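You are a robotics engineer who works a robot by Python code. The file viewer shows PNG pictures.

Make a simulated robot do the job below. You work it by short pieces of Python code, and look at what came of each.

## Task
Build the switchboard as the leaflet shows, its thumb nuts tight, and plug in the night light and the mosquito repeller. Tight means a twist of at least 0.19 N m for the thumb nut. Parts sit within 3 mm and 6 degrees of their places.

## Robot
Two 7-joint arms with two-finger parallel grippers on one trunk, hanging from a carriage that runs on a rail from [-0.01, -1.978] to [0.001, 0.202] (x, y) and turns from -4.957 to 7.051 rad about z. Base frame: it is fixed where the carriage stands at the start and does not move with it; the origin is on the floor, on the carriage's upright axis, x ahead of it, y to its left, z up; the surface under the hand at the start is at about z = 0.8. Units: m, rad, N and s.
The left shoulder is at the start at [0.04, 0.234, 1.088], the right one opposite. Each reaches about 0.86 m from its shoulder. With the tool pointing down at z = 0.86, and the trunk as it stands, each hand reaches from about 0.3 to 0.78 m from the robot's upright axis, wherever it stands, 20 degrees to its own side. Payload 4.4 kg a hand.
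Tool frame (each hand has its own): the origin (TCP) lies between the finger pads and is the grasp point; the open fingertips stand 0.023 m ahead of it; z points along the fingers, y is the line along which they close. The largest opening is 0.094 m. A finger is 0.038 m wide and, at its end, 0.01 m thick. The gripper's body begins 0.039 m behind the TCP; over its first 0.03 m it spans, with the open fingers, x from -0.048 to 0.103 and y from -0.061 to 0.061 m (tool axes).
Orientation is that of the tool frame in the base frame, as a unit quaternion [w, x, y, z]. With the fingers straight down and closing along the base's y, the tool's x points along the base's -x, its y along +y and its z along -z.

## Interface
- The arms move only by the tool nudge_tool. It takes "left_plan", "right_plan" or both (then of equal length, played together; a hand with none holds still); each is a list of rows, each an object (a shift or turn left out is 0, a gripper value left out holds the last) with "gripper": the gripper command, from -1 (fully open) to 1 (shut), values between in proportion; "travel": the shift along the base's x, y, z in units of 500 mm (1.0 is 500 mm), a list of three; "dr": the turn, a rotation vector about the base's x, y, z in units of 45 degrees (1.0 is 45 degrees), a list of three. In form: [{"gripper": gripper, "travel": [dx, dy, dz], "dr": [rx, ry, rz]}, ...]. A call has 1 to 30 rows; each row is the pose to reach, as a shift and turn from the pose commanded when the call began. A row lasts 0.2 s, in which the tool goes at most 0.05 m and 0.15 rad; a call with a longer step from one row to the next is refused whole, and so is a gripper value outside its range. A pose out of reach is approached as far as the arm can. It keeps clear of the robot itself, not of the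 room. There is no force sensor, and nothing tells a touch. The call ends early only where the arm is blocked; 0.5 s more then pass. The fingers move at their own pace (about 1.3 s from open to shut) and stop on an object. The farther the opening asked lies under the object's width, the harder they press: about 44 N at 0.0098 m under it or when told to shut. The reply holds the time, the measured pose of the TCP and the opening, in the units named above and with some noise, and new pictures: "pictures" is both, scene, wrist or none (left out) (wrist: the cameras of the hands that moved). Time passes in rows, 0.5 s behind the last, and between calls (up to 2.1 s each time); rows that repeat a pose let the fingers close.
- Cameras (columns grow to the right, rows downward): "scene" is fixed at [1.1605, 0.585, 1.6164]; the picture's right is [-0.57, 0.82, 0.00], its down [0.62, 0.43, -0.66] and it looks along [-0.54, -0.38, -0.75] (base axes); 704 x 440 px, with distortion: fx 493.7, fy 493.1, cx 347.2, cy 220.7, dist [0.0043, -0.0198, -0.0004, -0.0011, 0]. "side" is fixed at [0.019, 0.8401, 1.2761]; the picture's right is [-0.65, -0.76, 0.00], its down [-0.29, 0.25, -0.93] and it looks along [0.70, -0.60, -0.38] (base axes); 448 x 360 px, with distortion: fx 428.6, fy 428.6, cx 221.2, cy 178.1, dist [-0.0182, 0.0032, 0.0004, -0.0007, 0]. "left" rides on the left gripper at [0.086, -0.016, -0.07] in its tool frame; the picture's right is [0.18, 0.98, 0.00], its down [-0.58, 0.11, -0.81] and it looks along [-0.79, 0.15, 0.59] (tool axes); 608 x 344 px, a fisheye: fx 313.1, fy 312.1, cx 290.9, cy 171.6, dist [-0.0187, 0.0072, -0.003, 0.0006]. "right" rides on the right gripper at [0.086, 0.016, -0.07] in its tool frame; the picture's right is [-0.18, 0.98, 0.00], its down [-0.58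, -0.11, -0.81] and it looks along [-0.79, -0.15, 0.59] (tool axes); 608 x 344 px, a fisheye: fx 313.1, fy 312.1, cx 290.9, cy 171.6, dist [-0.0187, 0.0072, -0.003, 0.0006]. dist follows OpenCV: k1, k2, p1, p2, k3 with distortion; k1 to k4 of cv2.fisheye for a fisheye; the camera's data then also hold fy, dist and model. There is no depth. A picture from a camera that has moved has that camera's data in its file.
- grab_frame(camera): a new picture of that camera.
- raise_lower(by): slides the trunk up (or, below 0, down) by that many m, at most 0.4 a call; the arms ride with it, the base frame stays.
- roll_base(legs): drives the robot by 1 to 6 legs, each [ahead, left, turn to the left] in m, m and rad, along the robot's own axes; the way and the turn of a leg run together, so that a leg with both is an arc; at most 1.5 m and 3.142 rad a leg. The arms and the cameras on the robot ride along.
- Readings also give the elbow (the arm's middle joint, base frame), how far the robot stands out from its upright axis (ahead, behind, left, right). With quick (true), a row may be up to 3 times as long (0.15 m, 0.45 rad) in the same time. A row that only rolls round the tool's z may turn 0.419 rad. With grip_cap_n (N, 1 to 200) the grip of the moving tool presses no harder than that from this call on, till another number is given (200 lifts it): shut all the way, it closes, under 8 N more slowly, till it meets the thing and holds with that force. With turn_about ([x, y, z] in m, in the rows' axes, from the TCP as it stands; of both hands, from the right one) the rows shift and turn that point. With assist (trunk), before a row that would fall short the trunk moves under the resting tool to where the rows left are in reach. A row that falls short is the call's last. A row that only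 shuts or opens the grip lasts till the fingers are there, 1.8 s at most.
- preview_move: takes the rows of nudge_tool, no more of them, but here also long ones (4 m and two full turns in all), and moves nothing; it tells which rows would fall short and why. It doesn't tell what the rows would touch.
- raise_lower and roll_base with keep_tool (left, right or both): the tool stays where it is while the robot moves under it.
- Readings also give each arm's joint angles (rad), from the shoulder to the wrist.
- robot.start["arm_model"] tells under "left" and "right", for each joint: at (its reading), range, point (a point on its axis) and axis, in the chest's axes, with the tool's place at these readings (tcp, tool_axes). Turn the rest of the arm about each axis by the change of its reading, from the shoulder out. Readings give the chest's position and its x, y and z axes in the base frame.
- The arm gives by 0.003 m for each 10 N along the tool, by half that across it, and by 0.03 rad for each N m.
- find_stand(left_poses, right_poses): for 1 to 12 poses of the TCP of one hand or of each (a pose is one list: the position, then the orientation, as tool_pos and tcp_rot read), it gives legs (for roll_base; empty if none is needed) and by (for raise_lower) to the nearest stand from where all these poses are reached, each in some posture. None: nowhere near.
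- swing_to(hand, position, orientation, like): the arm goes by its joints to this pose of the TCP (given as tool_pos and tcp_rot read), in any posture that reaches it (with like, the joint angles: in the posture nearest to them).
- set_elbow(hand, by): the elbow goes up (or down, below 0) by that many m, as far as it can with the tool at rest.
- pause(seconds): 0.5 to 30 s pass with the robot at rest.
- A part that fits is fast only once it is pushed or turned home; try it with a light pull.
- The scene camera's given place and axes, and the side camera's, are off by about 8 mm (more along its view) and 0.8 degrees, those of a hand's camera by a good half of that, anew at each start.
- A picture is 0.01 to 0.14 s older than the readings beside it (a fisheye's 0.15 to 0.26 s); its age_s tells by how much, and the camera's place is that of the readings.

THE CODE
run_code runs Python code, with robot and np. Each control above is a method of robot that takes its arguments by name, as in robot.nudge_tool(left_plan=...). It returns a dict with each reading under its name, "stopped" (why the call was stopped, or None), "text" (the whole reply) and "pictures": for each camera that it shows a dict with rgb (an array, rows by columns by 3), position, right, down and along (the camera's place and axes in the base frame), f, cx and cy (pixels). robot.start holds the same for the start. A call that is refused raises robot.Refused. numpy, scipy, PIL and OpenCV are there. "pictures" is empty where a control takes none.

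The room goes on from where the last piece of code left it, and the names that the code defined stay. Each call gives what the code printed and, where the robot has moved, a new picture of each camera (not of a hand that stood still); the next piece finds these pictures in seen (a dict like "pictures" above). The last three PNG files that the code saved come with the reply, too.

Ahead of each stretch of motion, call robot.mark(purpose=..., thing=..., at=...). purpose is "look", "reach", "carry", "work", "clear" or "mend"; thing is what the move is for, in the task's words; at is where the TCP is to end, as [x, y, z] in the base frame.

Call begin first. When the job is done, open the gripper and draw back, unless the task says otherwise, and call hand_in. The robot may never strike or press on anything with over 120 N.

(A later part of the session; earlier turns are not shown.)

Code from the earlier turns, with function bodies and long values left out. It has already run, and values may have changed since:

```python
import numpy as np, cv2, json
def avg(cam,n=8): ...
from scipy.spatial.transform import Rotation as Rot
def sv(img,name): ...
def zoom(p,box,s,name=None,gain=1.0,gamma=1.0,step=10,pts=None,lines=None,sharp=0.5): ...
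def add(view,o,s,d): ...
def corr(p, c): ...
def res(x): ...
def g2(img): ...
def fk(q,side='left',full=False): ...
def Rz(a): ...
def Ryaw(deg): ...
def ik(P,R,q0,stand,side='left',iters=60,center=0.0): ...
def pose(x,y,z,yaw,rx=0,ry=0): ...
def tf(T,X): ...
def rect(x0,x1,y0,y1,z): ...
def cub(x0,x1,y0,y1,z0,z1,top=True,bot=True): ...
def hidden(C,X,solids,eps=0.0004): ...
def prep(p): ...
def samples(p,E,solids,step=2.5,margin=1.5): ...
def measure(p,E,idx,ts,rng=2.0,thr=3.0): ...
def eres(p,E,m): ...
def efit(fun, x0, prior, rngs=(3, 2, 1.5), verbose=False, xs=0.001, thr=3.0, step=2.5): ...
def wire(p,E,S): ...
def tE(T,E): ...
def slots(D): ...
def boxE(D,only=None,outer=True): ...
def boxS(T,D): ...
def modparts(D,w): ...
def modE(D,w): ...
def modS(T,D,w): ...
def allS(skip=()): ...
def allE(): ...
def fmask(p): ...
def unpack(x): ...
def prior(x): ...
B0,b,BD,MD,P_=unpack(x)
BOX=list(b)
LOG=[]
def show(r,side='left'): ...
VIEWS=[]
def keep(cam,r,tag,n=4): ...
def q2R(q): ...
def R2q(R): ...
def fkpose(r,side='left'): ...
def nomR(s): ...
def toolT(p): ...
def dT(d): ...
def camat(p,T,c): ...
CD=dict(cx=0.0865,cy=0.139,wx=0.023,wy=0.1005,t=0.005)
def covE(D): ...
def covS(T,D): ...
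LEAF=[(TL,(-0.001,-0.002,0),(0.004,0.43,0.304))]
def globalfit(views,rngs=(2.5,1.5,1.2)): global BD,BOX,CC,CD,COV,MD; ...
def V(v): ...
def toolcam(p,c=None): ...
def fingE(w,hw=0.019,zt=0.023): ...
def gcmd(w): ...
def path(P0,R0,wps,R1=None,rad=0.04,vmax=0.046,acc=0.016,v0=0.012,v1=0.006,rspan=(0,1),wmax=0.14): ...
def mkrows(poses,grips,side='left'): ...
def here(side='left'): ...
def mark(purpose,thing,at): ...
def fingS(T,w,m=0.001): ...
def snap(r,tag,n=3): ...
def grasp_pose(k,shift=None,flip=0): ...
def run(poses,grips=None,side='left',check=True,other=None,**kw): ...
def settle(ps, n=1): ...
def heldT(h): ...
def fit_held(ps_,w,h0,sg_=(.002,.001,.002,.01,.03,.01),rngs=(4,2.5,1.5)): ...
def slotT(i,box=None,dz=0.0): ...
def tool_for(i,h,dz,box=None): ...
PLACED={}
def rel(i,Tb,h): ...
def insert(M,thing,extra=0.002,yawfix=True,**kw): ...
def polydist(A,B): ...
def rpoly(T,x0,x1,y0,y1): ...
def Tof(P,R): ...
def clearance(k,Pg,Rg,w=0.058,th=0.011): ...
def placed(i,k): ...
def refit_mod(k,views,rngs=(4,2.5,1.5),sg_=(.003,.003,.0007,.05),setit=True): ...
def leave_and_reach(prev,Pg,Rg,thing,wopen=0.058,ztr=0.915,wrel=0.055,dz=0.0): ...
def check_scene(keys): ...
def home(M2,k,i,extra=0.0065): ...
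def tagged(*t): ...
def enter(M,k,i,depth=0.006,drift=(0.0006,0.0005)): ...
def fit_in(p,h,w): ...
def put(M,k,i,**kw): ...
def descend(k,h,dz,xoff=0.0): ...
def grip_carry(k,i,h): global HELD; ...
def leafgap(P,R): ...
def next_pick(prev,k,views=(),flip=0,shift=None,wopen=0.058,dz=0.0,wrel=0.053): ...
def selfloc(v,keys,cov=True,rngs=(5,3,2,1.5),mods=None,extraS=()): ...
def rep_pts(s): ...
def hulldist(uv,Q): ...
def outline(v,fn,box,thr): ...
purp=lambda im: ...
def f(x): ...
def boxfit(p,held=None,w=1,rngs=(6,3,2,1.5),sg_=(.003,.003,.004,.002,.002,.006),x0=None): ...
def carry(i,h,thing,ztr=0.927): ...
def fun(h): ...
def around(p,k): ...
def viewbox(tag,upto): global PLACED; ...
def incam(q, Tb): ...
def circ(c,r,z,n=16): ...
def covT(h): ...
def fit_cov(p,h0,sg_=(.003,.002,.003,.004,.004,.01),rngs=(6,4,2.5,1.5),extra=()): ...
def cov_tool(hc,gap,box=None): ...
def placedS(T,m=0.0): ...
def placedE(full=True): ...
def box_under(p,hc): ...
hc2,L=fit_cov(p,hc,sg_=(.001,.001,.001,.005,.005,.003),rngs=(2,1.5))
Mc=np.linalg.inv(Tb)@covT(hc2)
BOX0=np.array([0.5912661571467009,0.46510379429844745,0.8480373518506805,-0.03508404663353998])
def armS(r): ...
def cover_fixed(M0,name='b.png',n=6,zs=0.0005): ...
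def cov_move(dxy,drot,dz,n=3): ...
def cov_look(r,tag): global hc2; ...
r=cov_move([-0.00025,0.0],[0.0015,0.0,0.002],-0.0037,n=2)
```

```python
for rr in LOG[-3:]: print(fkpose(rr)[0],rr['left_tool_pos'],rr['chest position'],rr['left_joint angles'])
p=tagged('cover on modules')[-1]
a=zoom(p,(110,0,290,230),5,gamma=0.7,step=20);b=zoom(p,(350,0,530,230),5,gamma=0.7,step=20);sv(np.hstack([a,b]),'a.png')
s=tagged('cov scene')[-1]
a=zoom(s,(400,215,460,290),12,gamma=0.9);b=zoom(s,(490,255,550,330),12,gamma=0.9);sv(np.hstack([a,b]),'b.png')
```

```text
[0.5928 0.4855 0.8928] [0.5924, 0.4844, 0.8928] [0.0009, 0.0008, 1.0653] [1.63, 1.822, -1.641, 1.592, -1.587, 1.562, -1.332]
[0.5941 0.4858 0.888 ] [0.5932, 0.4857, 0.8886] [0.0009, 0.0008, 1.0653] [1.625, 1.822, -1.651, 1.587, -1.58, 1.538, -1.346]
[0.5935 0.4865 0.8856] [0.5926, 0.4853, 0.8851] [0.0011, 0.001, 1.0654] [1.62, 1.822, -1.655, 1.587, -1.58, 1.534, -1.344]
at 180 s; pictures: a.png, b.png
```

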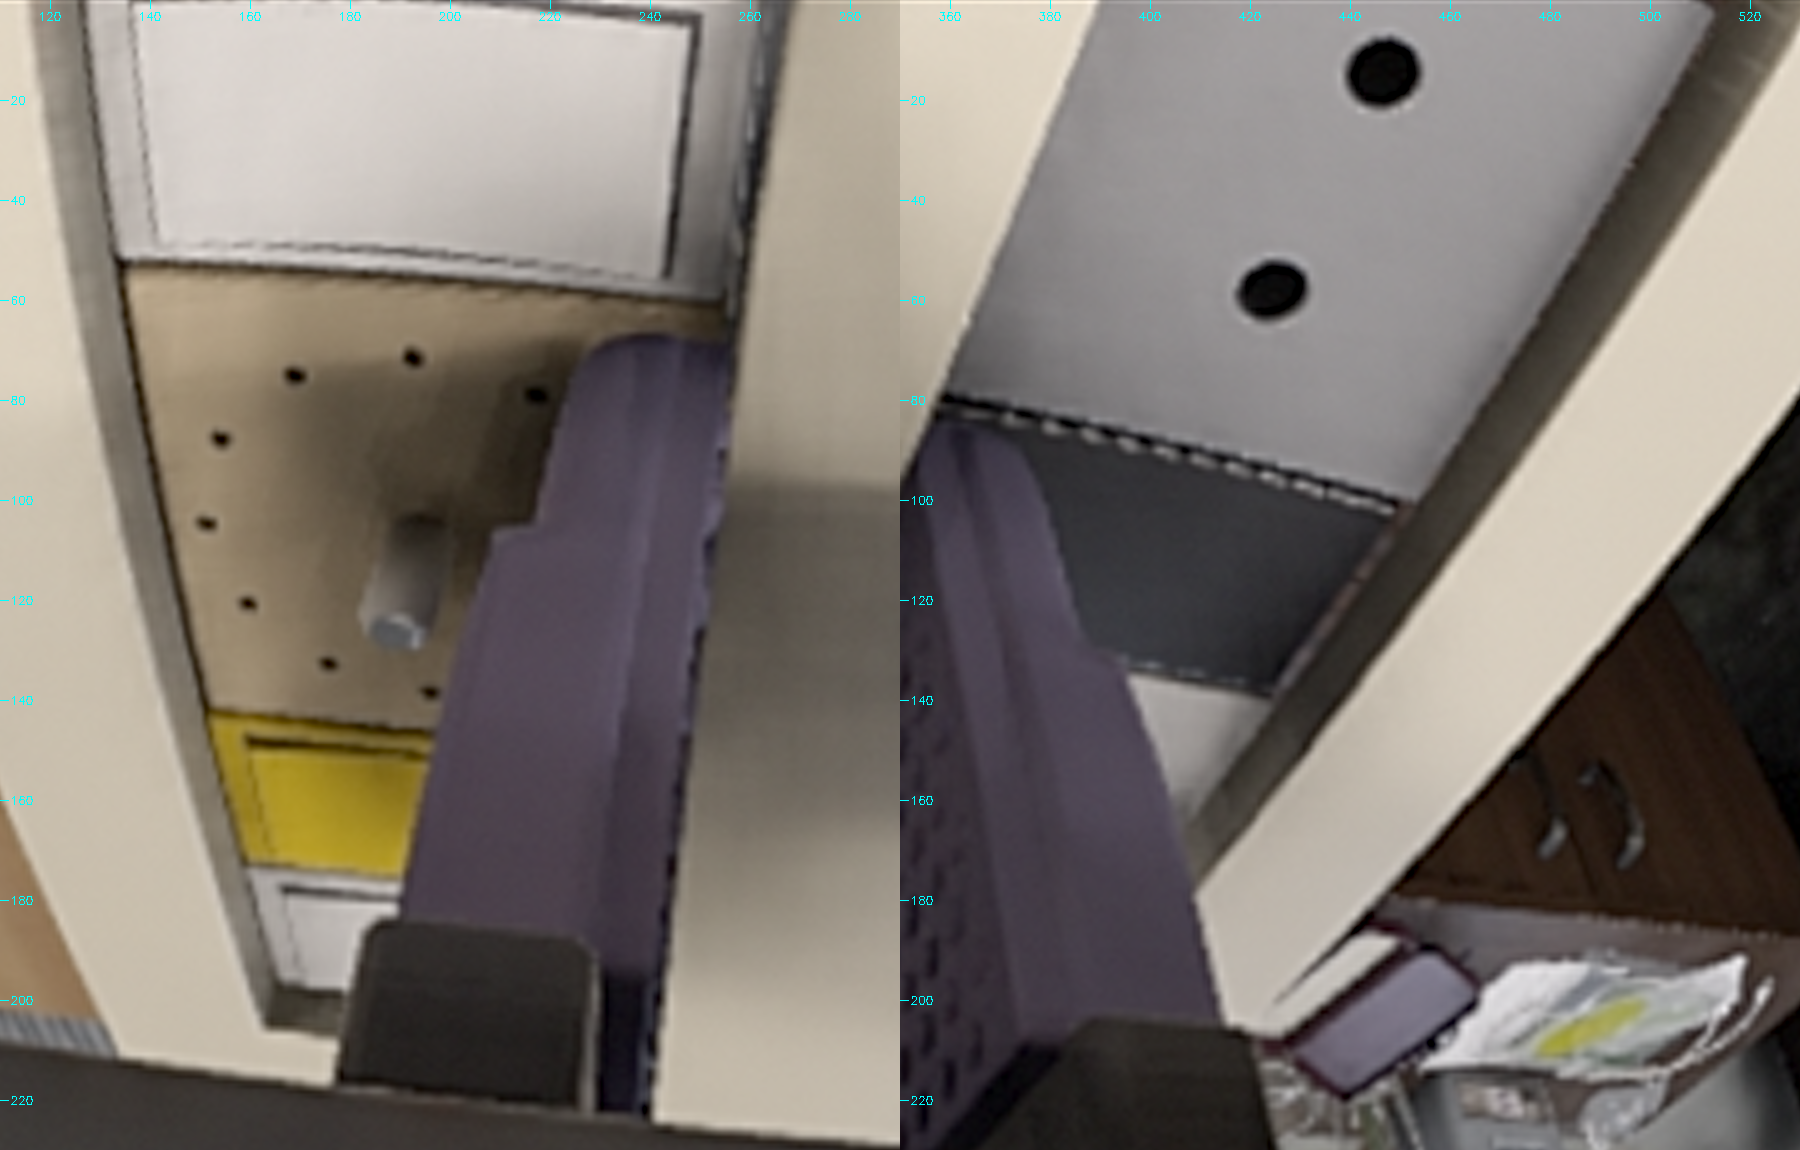

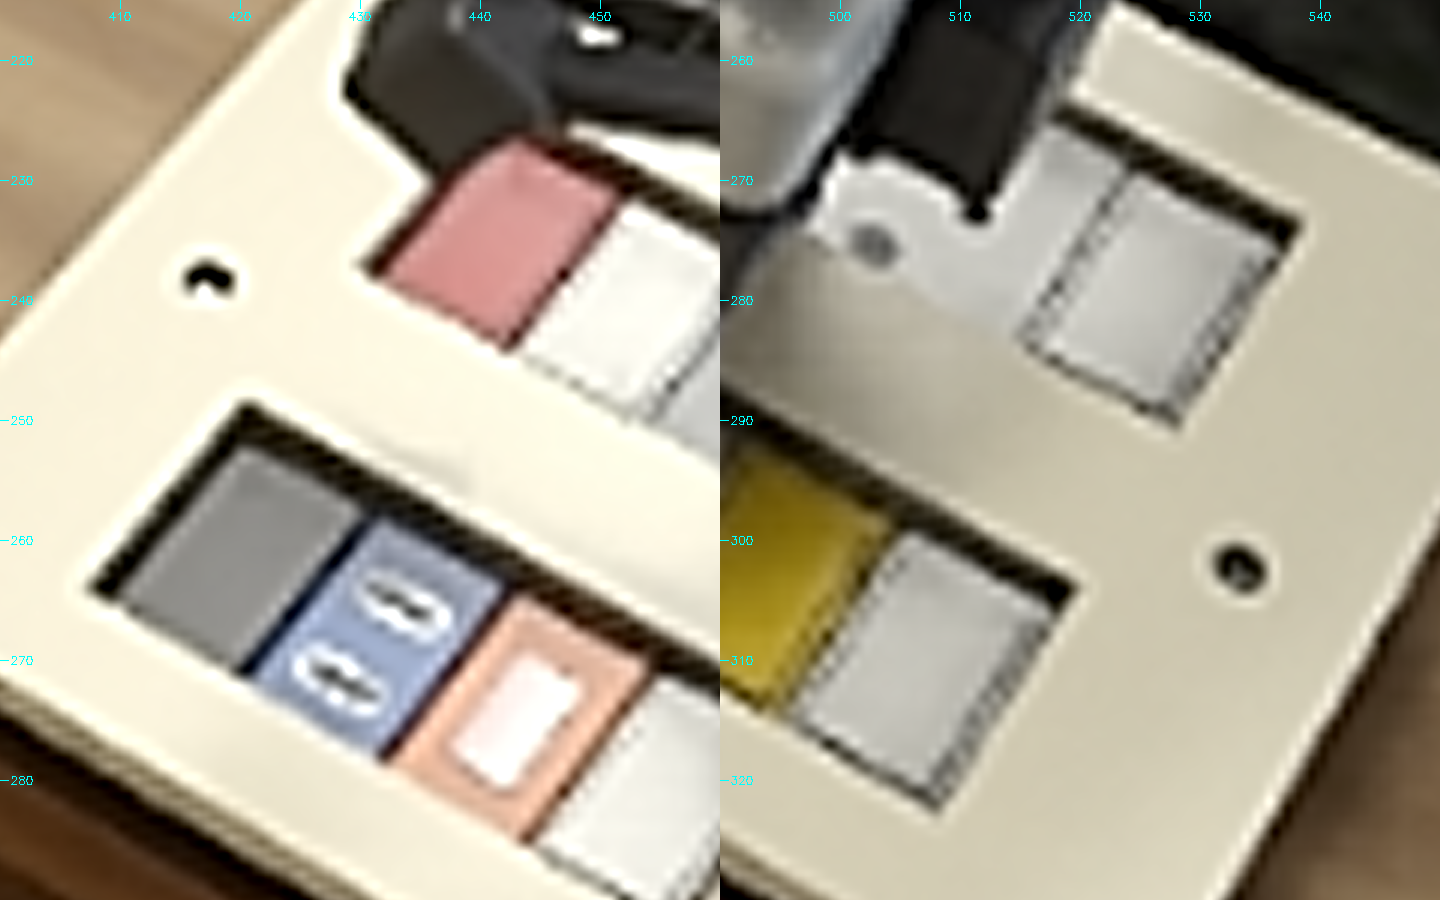

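```python
def edge_offsets(tag,hcv,rng=2.5):
    p=tagged(tag)[-1];Tb,_=box_under(p,hcv);tc=toolcam(p);Sc=[(a,np.array(b)-0.0003,np.array(c)+0.0003) for a,b,c in covS(covT(hcv),CD)]
    S=placedS(Tb)+fingS(np.eye(4),p['w'])+Sc;out=[]
    for i in PLACED:
        x,y,w=slots(BD)[i];hw=0.0115+0.0125*(w-1)
        for sgn in(1,-1):
            xe=x+sgn*MD['L']/2
            fun=lambda d:[(tc,tE(Tb,[((xe+d[0],y-hw,MD['hh']),(xe+d[0],y+hw,MD['hh']))]),S)]
            try:
                d,I=efit(fun,[0.0],lambda d:d/0.002,rngs=(rng,1.5),step=1.5)
                if I['n']>=8: out.append((PLACED[i],sgn,round(d[0]*1000,2),I['n']))
            except Exception as e: pass
    print(tag,out)
edge_offsets('hover cover',hc2);edge_offsets('cover on studs',hc2)
p=tagged('hover cover')[-1]
a=zoom(p,(110,0,290,230),5,gamma=0.7,step=20);b=zoom(p,(350,0,530,230),5,gamma=0.7,step=20);sv(np.hstack([a,b]),'a.png')
```

```text
box d mm [-0.01 -0.16  0.1 ] rad [-0.      0.0013  0.0046] n 516 med 0.18 sd [0.02 0.04 0.03 0.7  0.44 0.5 ]
hover cover [('w1', 1, np.float64(0.26), 13), ('yellow', 1, np.float64(0.31), 18), ('dim', 1, np.float64(-0.09), 55), ('w4', 1, np.float64(0.42), 24), ('w4', -1, np.float64(0.21), 31), ('wsock', -1, np.float64(-0.07), 10), ('k1', -1, np.float64(0.95), 26), ('gsock', -1, np.float64(-0.03), 57)]
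box d mm [ 0.33 -0.1  -1.57] rad [-0.0027  0.0012  0.0055] n 485 med 0.18 sd [0.03 0.05 0.03 0.93 0.51 0.66]
cover on studs [('w1', 1, np.float64(0.31), 11), ('yellow', 1, np.float64(0.43), 18), ('dim', 1, np.float64(-0.06), 57), ('w4', 1, np.float64(0.46), 28), ('w4', -1, np.float64(0.15), 34), ('wsock', -1, np.float64(-0.01), 10), ('k1', -1, np.float64(0.95), 27), ('gsock', -1, np.float64(-0.02), 58)]
at 180 s; pictures: a.png
```

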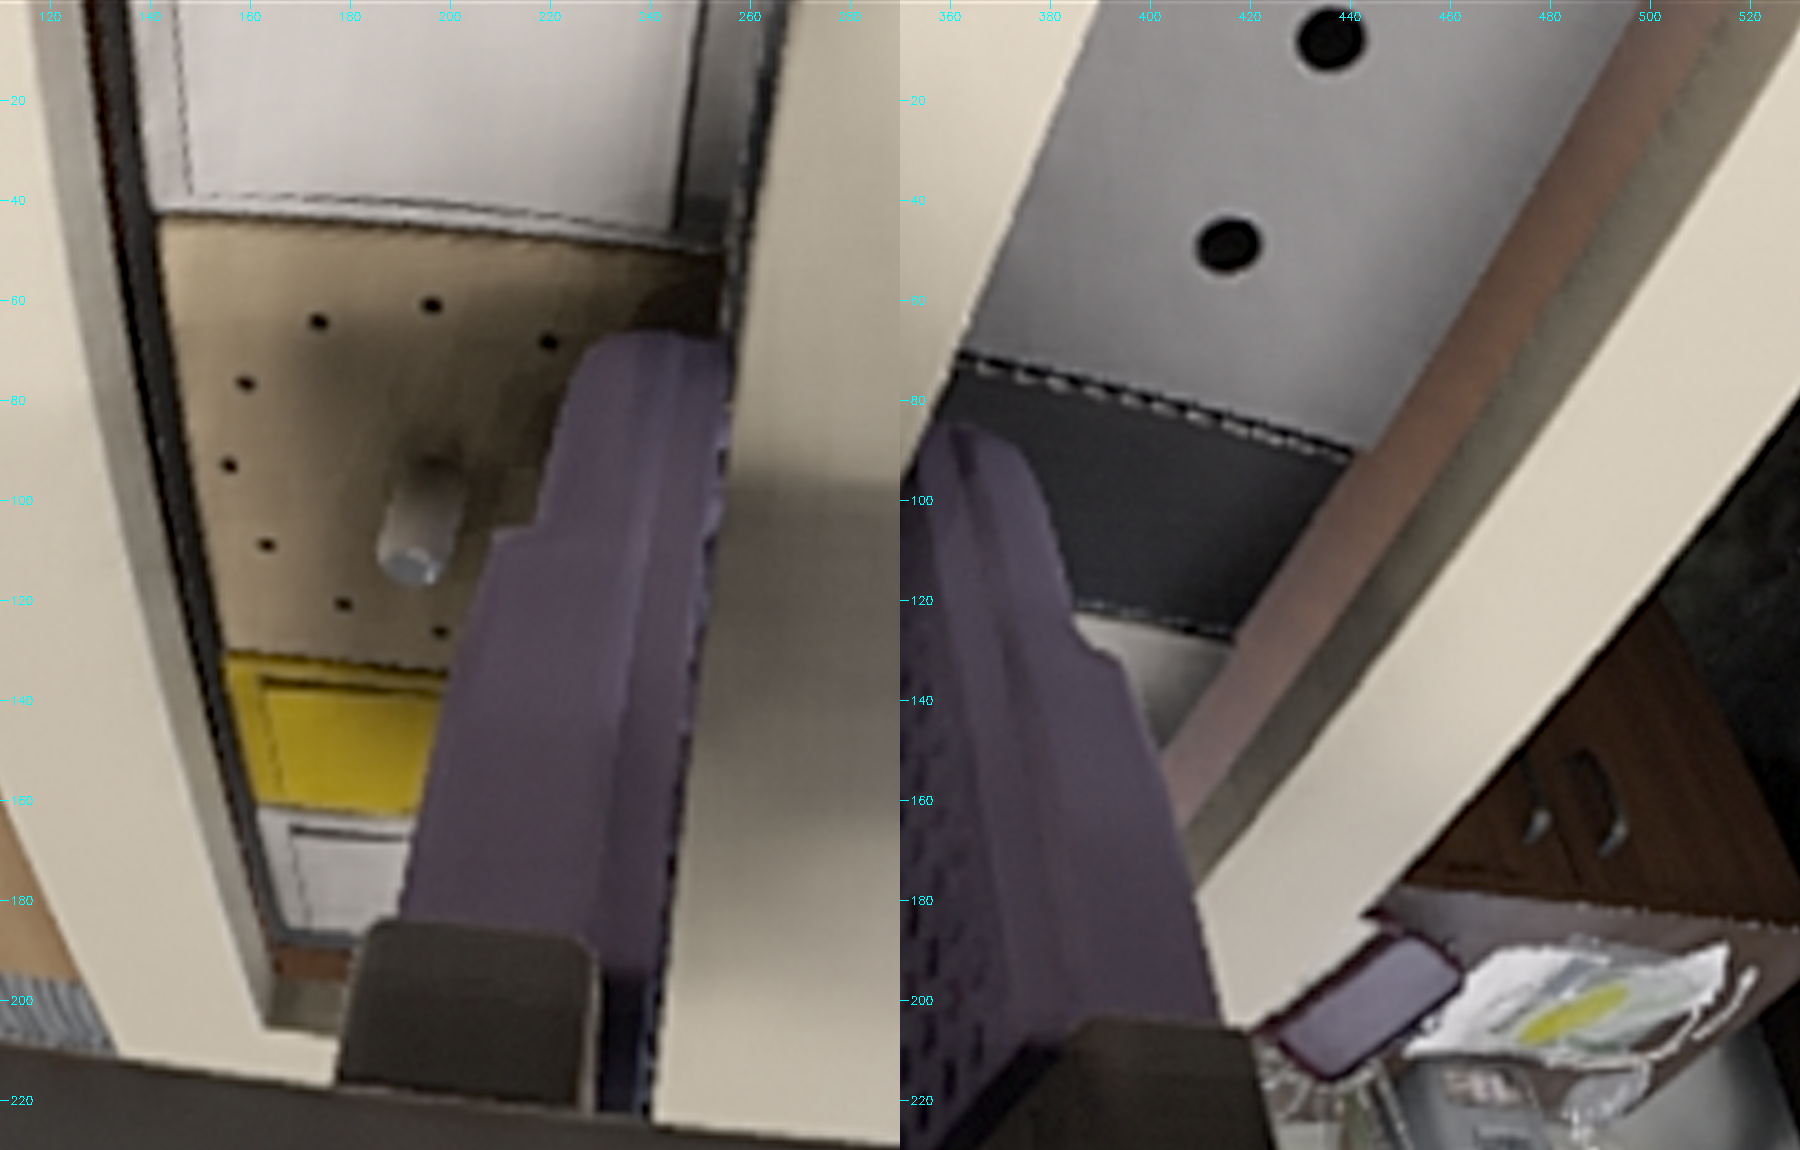

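```python
import inspect
pl=avg('left',3);ps_=avg('scene',3);pd=avg('side',3)
zoom(pl,(0,0,608,344),2,'a.png',step=50)
zoom(ps_,(0,0,704,440),1.8,'b.png',step=50)
zoom(pd,(0,0,448,360),2.5,'c.png',step=50)
print([v['tag'] for v in VIEWS])
print(LOG[-1])
```

```text
['start', 'start', 'turned', 'turned', 'hover w1', 'start', 'start', 'around w1', 'around w1 b', 'grip w1', 'hover slot0', 'in slot0', 'in slot0 b', 'pull slot0', 'around yellow', 'hover slot1', 'enter slot1', 'home slot1', 'around dim', 'hover slot2', 'enter slot2', 'home slot2', 'around w4', 'around2 w4', 'hover slot3', 'enter slot3', 'home slot3', 'around orange', 'grip orange', 'hover slot4', 'enter slot4', 'home slot4', 'around blue', 'around blue b', 'grip blue', 'hover slot5', 'enter slot5', 'home slot5', 'around k2', 'grip k2', 'hover slot6', 'enter slot6', 'home slot6', 'around w2', 'grip w2', 'hover slot7', 'enter slot7', 'home slot7', 'right now', 'scene now', 'side now', 'around wsock', 'grip wsock', 'hover slot8', 'enter slot8', 'home slot8', 'around k1', 'grip k1', 'hover slot9', 'enter slot9', 'home slot9', 'around gsock', 'grip gsock', 'hover slot10', 'enter slot10', 'home slot10', 'around w3', 'grip w3', 'hover slot11', 'enter slot11', 'home slot11', 'around red', 'grip red', 'hover slot12', 'enter slot12', 'home slot12', 'around cover', 'grip cover', 'lift cover', 'hover cover', 'cov scene', 'cov side', 'cover on studs', 'cov scene', 'cov side', 'cover on modules', 'cov scene', 'cov side']
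{'stopped': None, 'text': "clock: 180.1\nleft_tool_pos: [0.5926, 0.4853, 0.8851]\nleft_tcp_rot: [-0.001, -0.693, 0.721, -0.001]\nleft_width: 0.0328\nleft_joint angles: [1.62, 1.822, -1.655, 1.587, -1.58, 1.534, -1.344]\nleft_elbow: [0.2714, 0.5404, 1.0575]\nright_tool_pos: [0.4377, -0.2342, 1.1256]\nright_tcp_rot: [0.0, 0.248, 0.969, 0.001]\nright_width: 0.0939\nright_joint angles: [1.848, 0.218, -1.316, 1.477, -1.316, 1.901, -1.805]\nright_elbow: [0.2088, -0.4403, 1.1758]\nleft joints allow a turn about the tool's z of: [1.571, -4.189]\ntrunk travel left (down, up): [-0.202, 0.568]\nrobot x, y, heading: [-0.0027, 0.0029, -0.501]\nstands out: [0.544, 0.094, 0.761, 0.358]\nchest position: [0.0011, 0.001, 1.0654]\nchest axes: [[0.8772, -0.4801, 0.0], [0.4801, 0.8772, 0.0001], [-0.0001, -0.0001, 1.0]]", 'clock': 180.1, 'left_tool_pos': [0.5926, 0.4853, 0.8851], 'left_tcp_rot': [-0.001, -0.693, 0.721, -0.001], 'left_width': 0.0328, 'left_joint angles': [1.62, 1.822, -1.655, 1.587, -1.58, 1.534, -1.344], 'left_elbow': [0.2714, 0.5404, 1.0575], 'right_tool_pos': [0.4377, -0.2342, 1.1256], 'right_tcp_rot': [0.0, 0.248, 0.969, 0.001], 'right_width': 0.0939, 'right_joint angles': [1.848, 0.218, -1.316, 1.477, -1.316, 1.901, -1.805], 'right_elbow': [0.2088, -0.4403, 1.1758], "left joints allow a turn about the tool's z of": [1.571, -4.189], 'trunk travel left (down, up)': [-0.202, 0.568], 'robot x, y, heading': [-0.0027, 0.0029, -0.501], 'stands out': [0.544, 0.094, 0.761, 0.358], 'chest position': [0.0011, 0.001, 1.0654], 'chest axes': [[0.8772, -0.4801, 0.0], [0.4801, 0.8772, 0.0001], [-0.0001, -0.0001, 1.0]], 'pictures': {}}
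at 180 s; pictures: a.png, b.png, c.png
```

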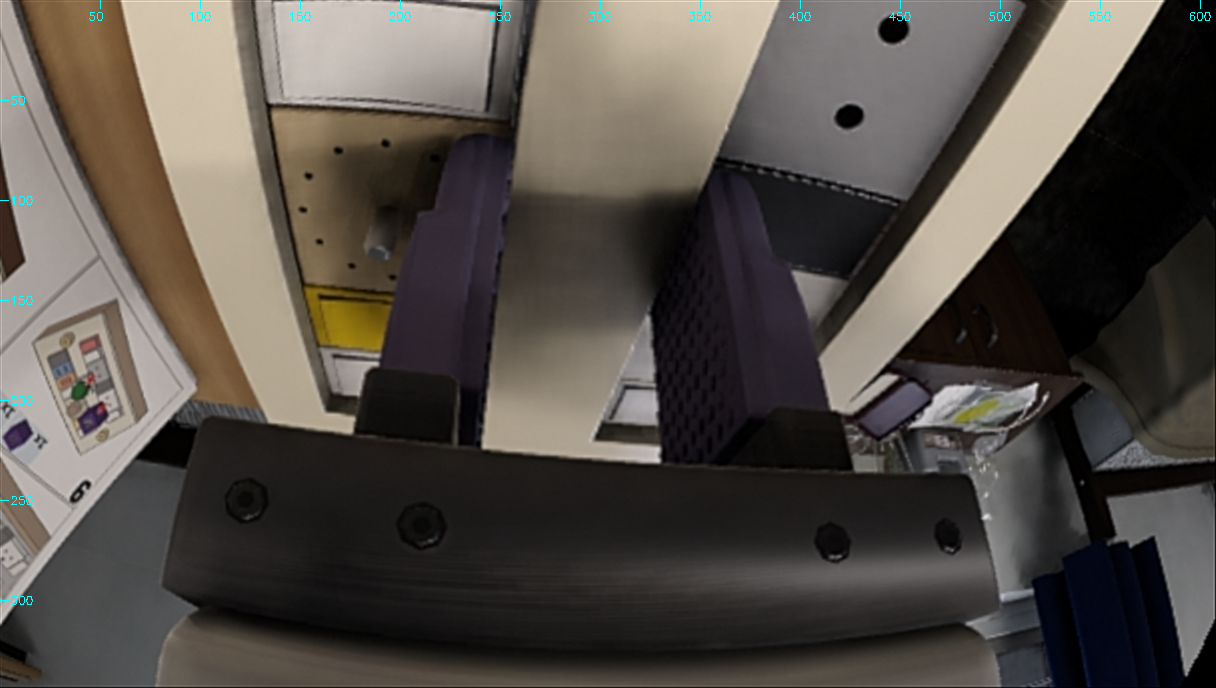

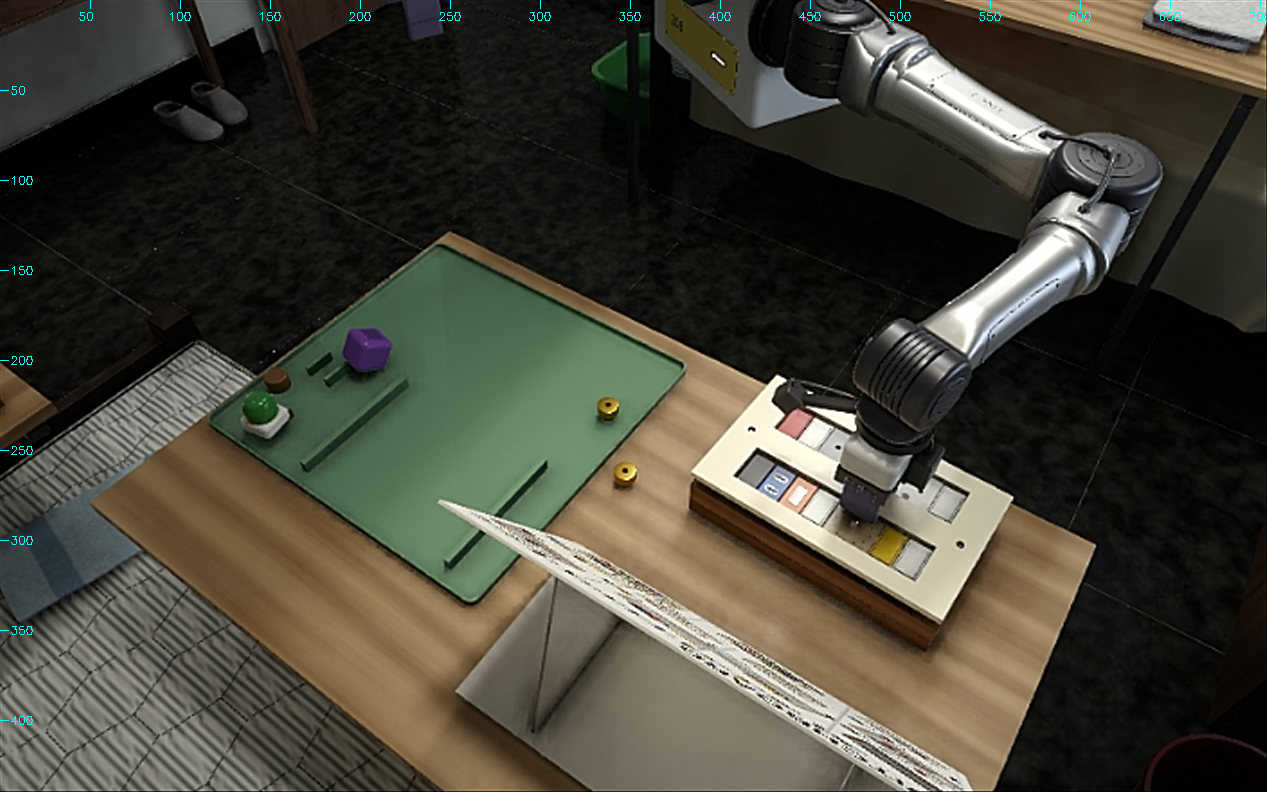

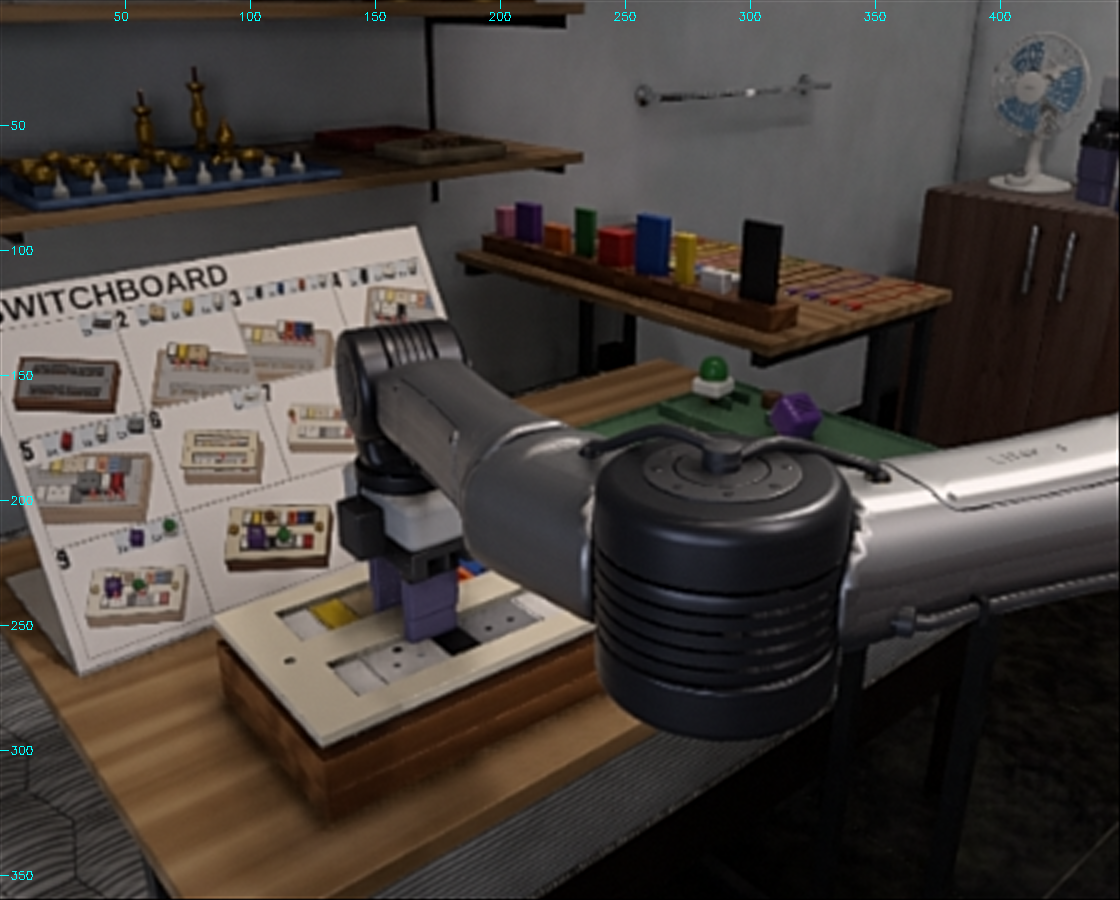

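```python
print(hc2, BOX, BOX0)
v=VIEWS[-3];zoom(v,(100,0,560,240),3.6,'a.png',gamma=0.7,step=20)
```

```text
[ 0.0197 -0.0001  0.0174 -0.006  -0.0013  0.0003] [0.5915, 0.4653, np.float64(0.8480373518506805), np.float64(-0.03508404663353998)] [ 0.5913  0.4651  0.848  -0.0351]
at 180 s; pictures: a.png
```

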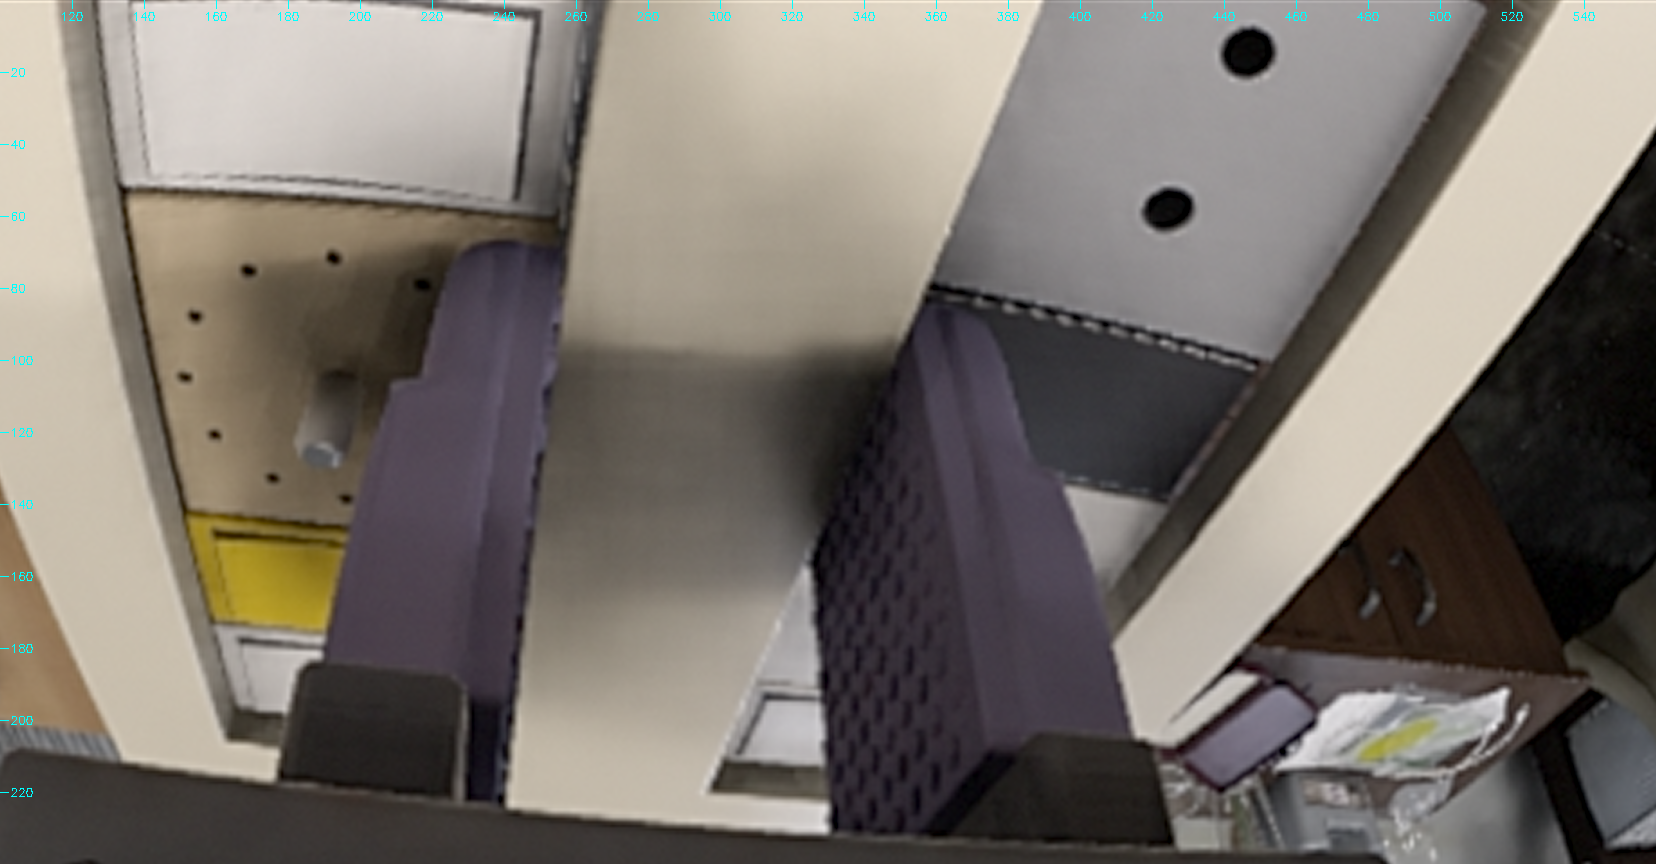

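```python
r=cov_move([0.00025,0],[0,0,0.0035],-0.0008,n=2)
xc=cov_look(r,'cover trim')
```

```text
4 rows | stopped None | t 181.0 | pos [0.5928, 0.4853, 0.8851] err mm [ 0.3 -1.1  2.5] rot err [-0.     0.004  0.002] w 0.0325 
   q [1.62, 1.82, -1.655, 1.587, -1.583, 1.534, -1.335] el [0.2714, 0.5404, 1.0575] chest z 1.0653
cover in hand mm [20.49 -0.19 17.22] rad [-0.0096 -0.0014 -0.0003] n 277 med 0.2 sd [0.2  0.02 0.02 0.57 0.65 0.4 ]
box d mm [ 0.52 -0.42 -1.19] rad [-0.0025  0.0035  0.0034] n 392 med 0.19 sd [0.09 0.1  0.14 1.13 1.49 0.81]
cover in box frame [ 0.82  0.09 19.37] [0.0044 0.0067 0.0076]
fixed cams: cover in box frame [ 0.45 -0.3  20.16] [ 0.0028 -0.0004  0.003 ] n 648 med 0.14 sd [0.06 0.04 0.08 0.87 0.8  0.62]
at 181 s; pictures: scene, side, a.png, b.png
```

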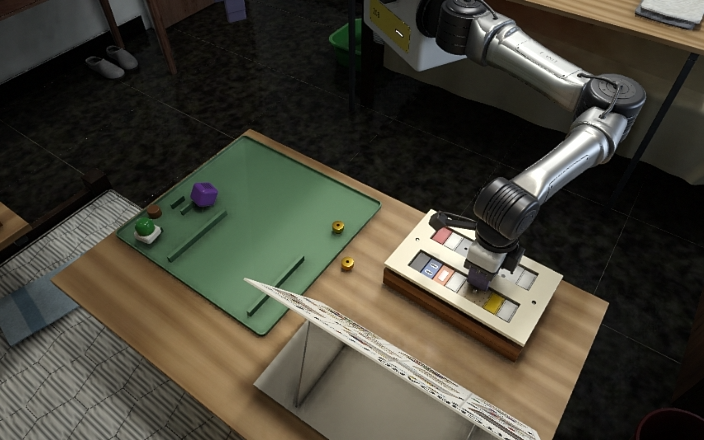

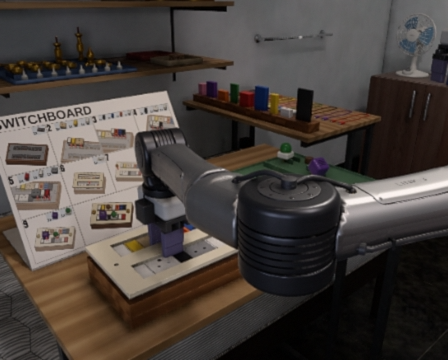

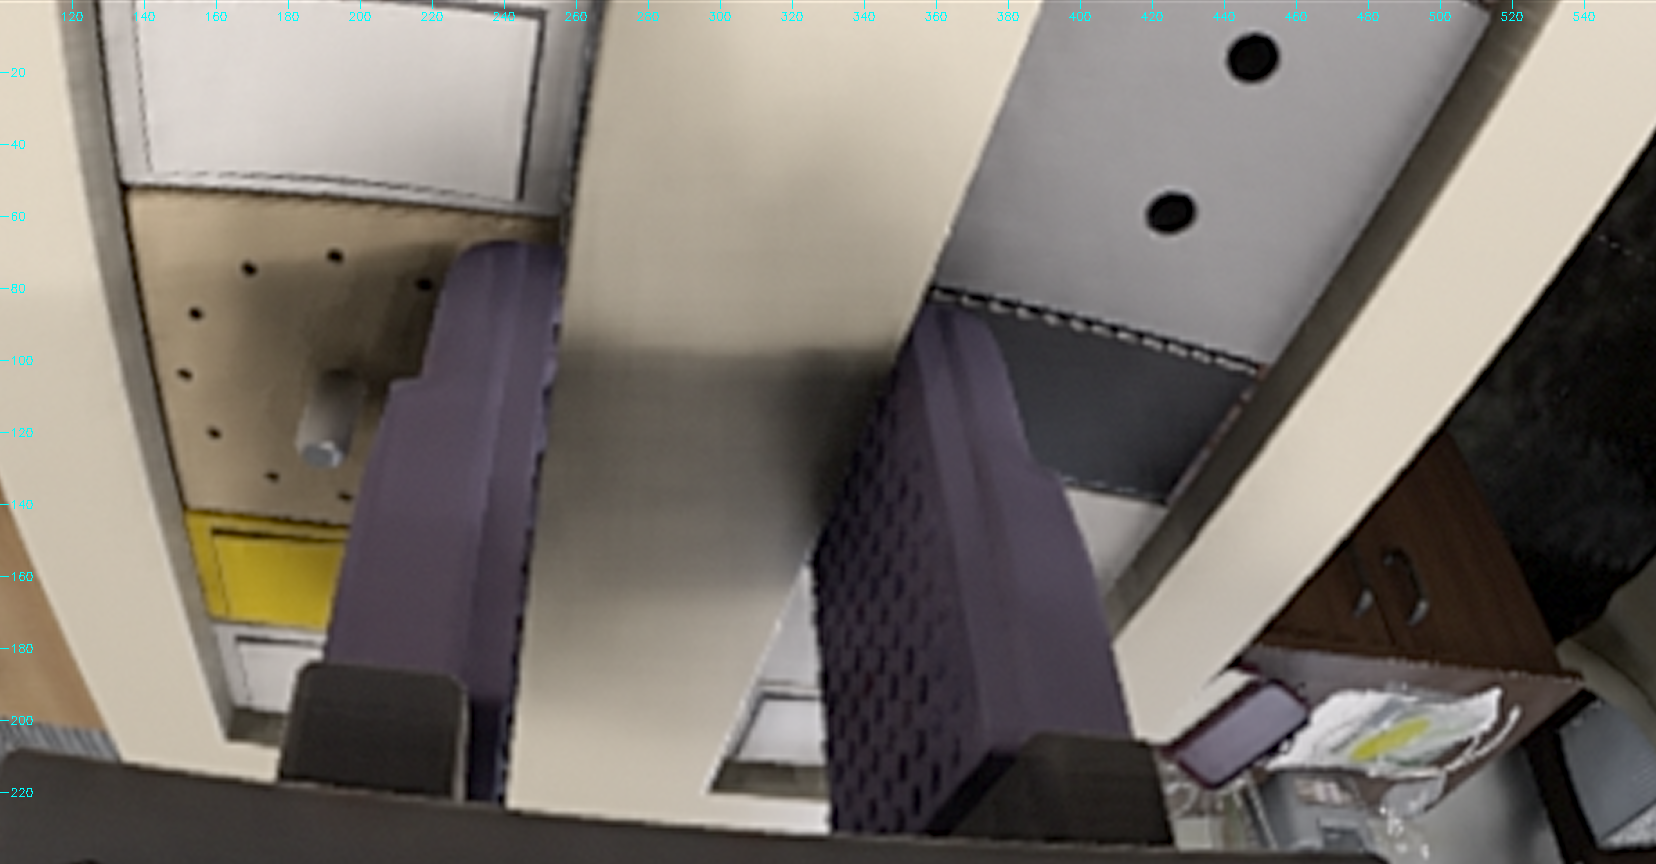

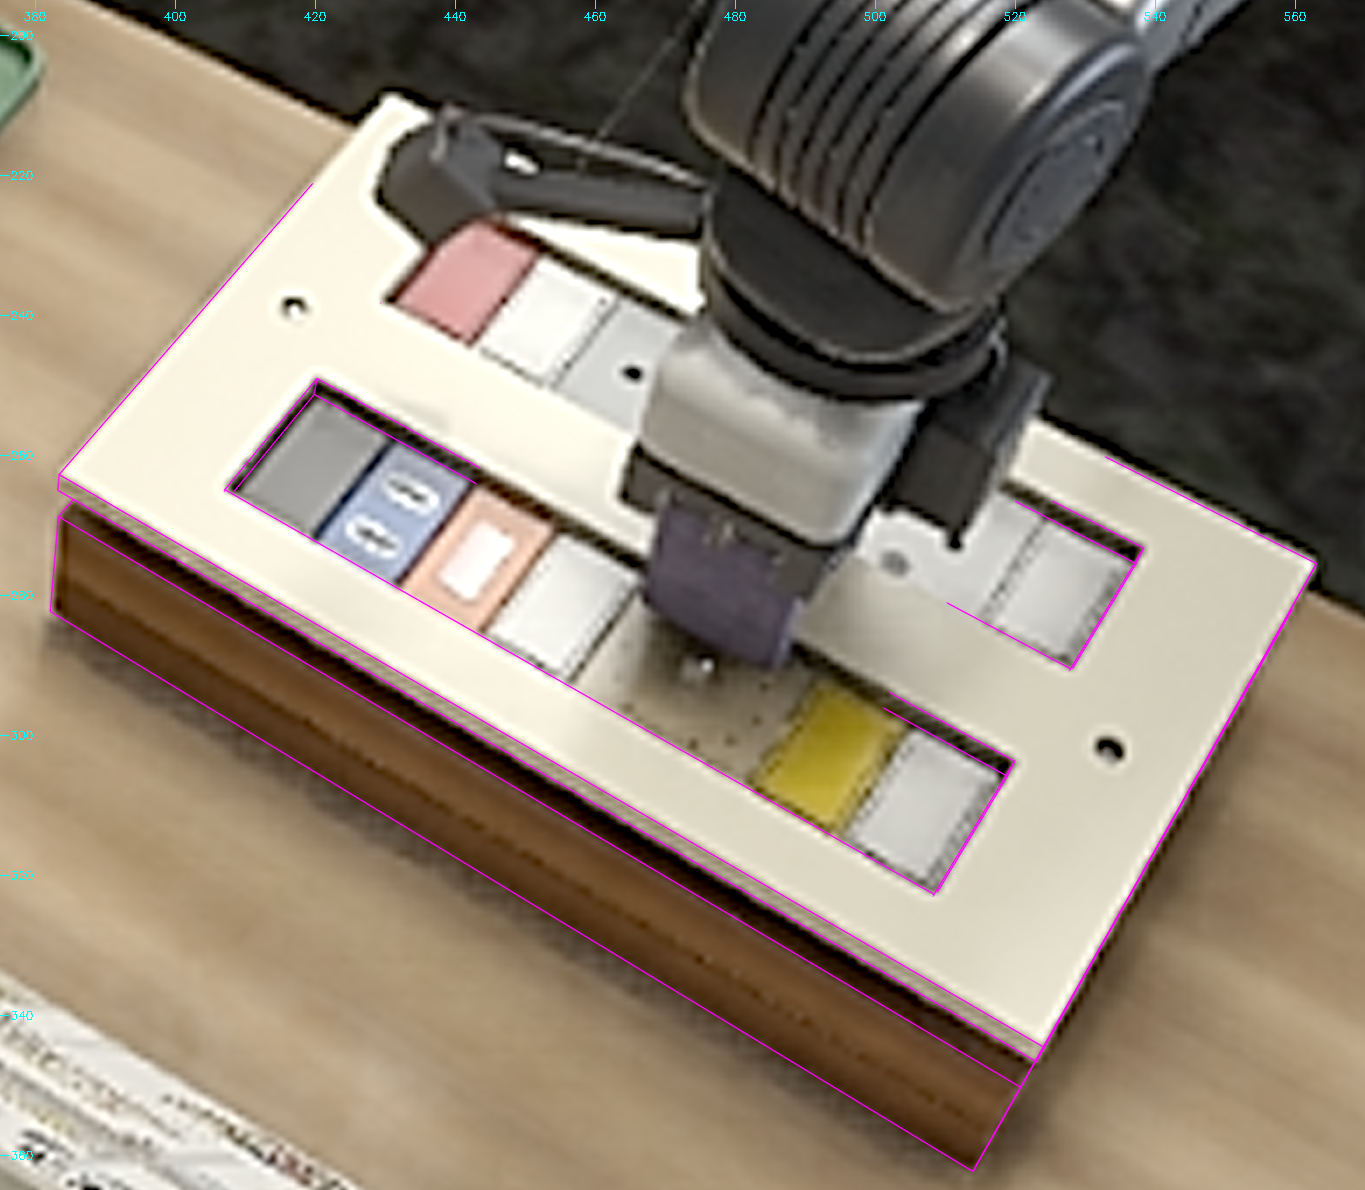

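```python
p=avg('left',12)
zoom(p,(400,0,540,170),8,'a.png',gamma=0.6,step=10,sharp=0.3)
zoom(p,(110,0,280,215),6,'b.png',gamma=0.6,step=10,sharp=0.3)
v=tagged('cover on studs')[-1]
zoom(v,(380,0,540,170),8,'c.png',gamma=0.6,step=10,sharp=0.3)
```

```text
at 181 s; pictures: a.png, b.png, c.png
```

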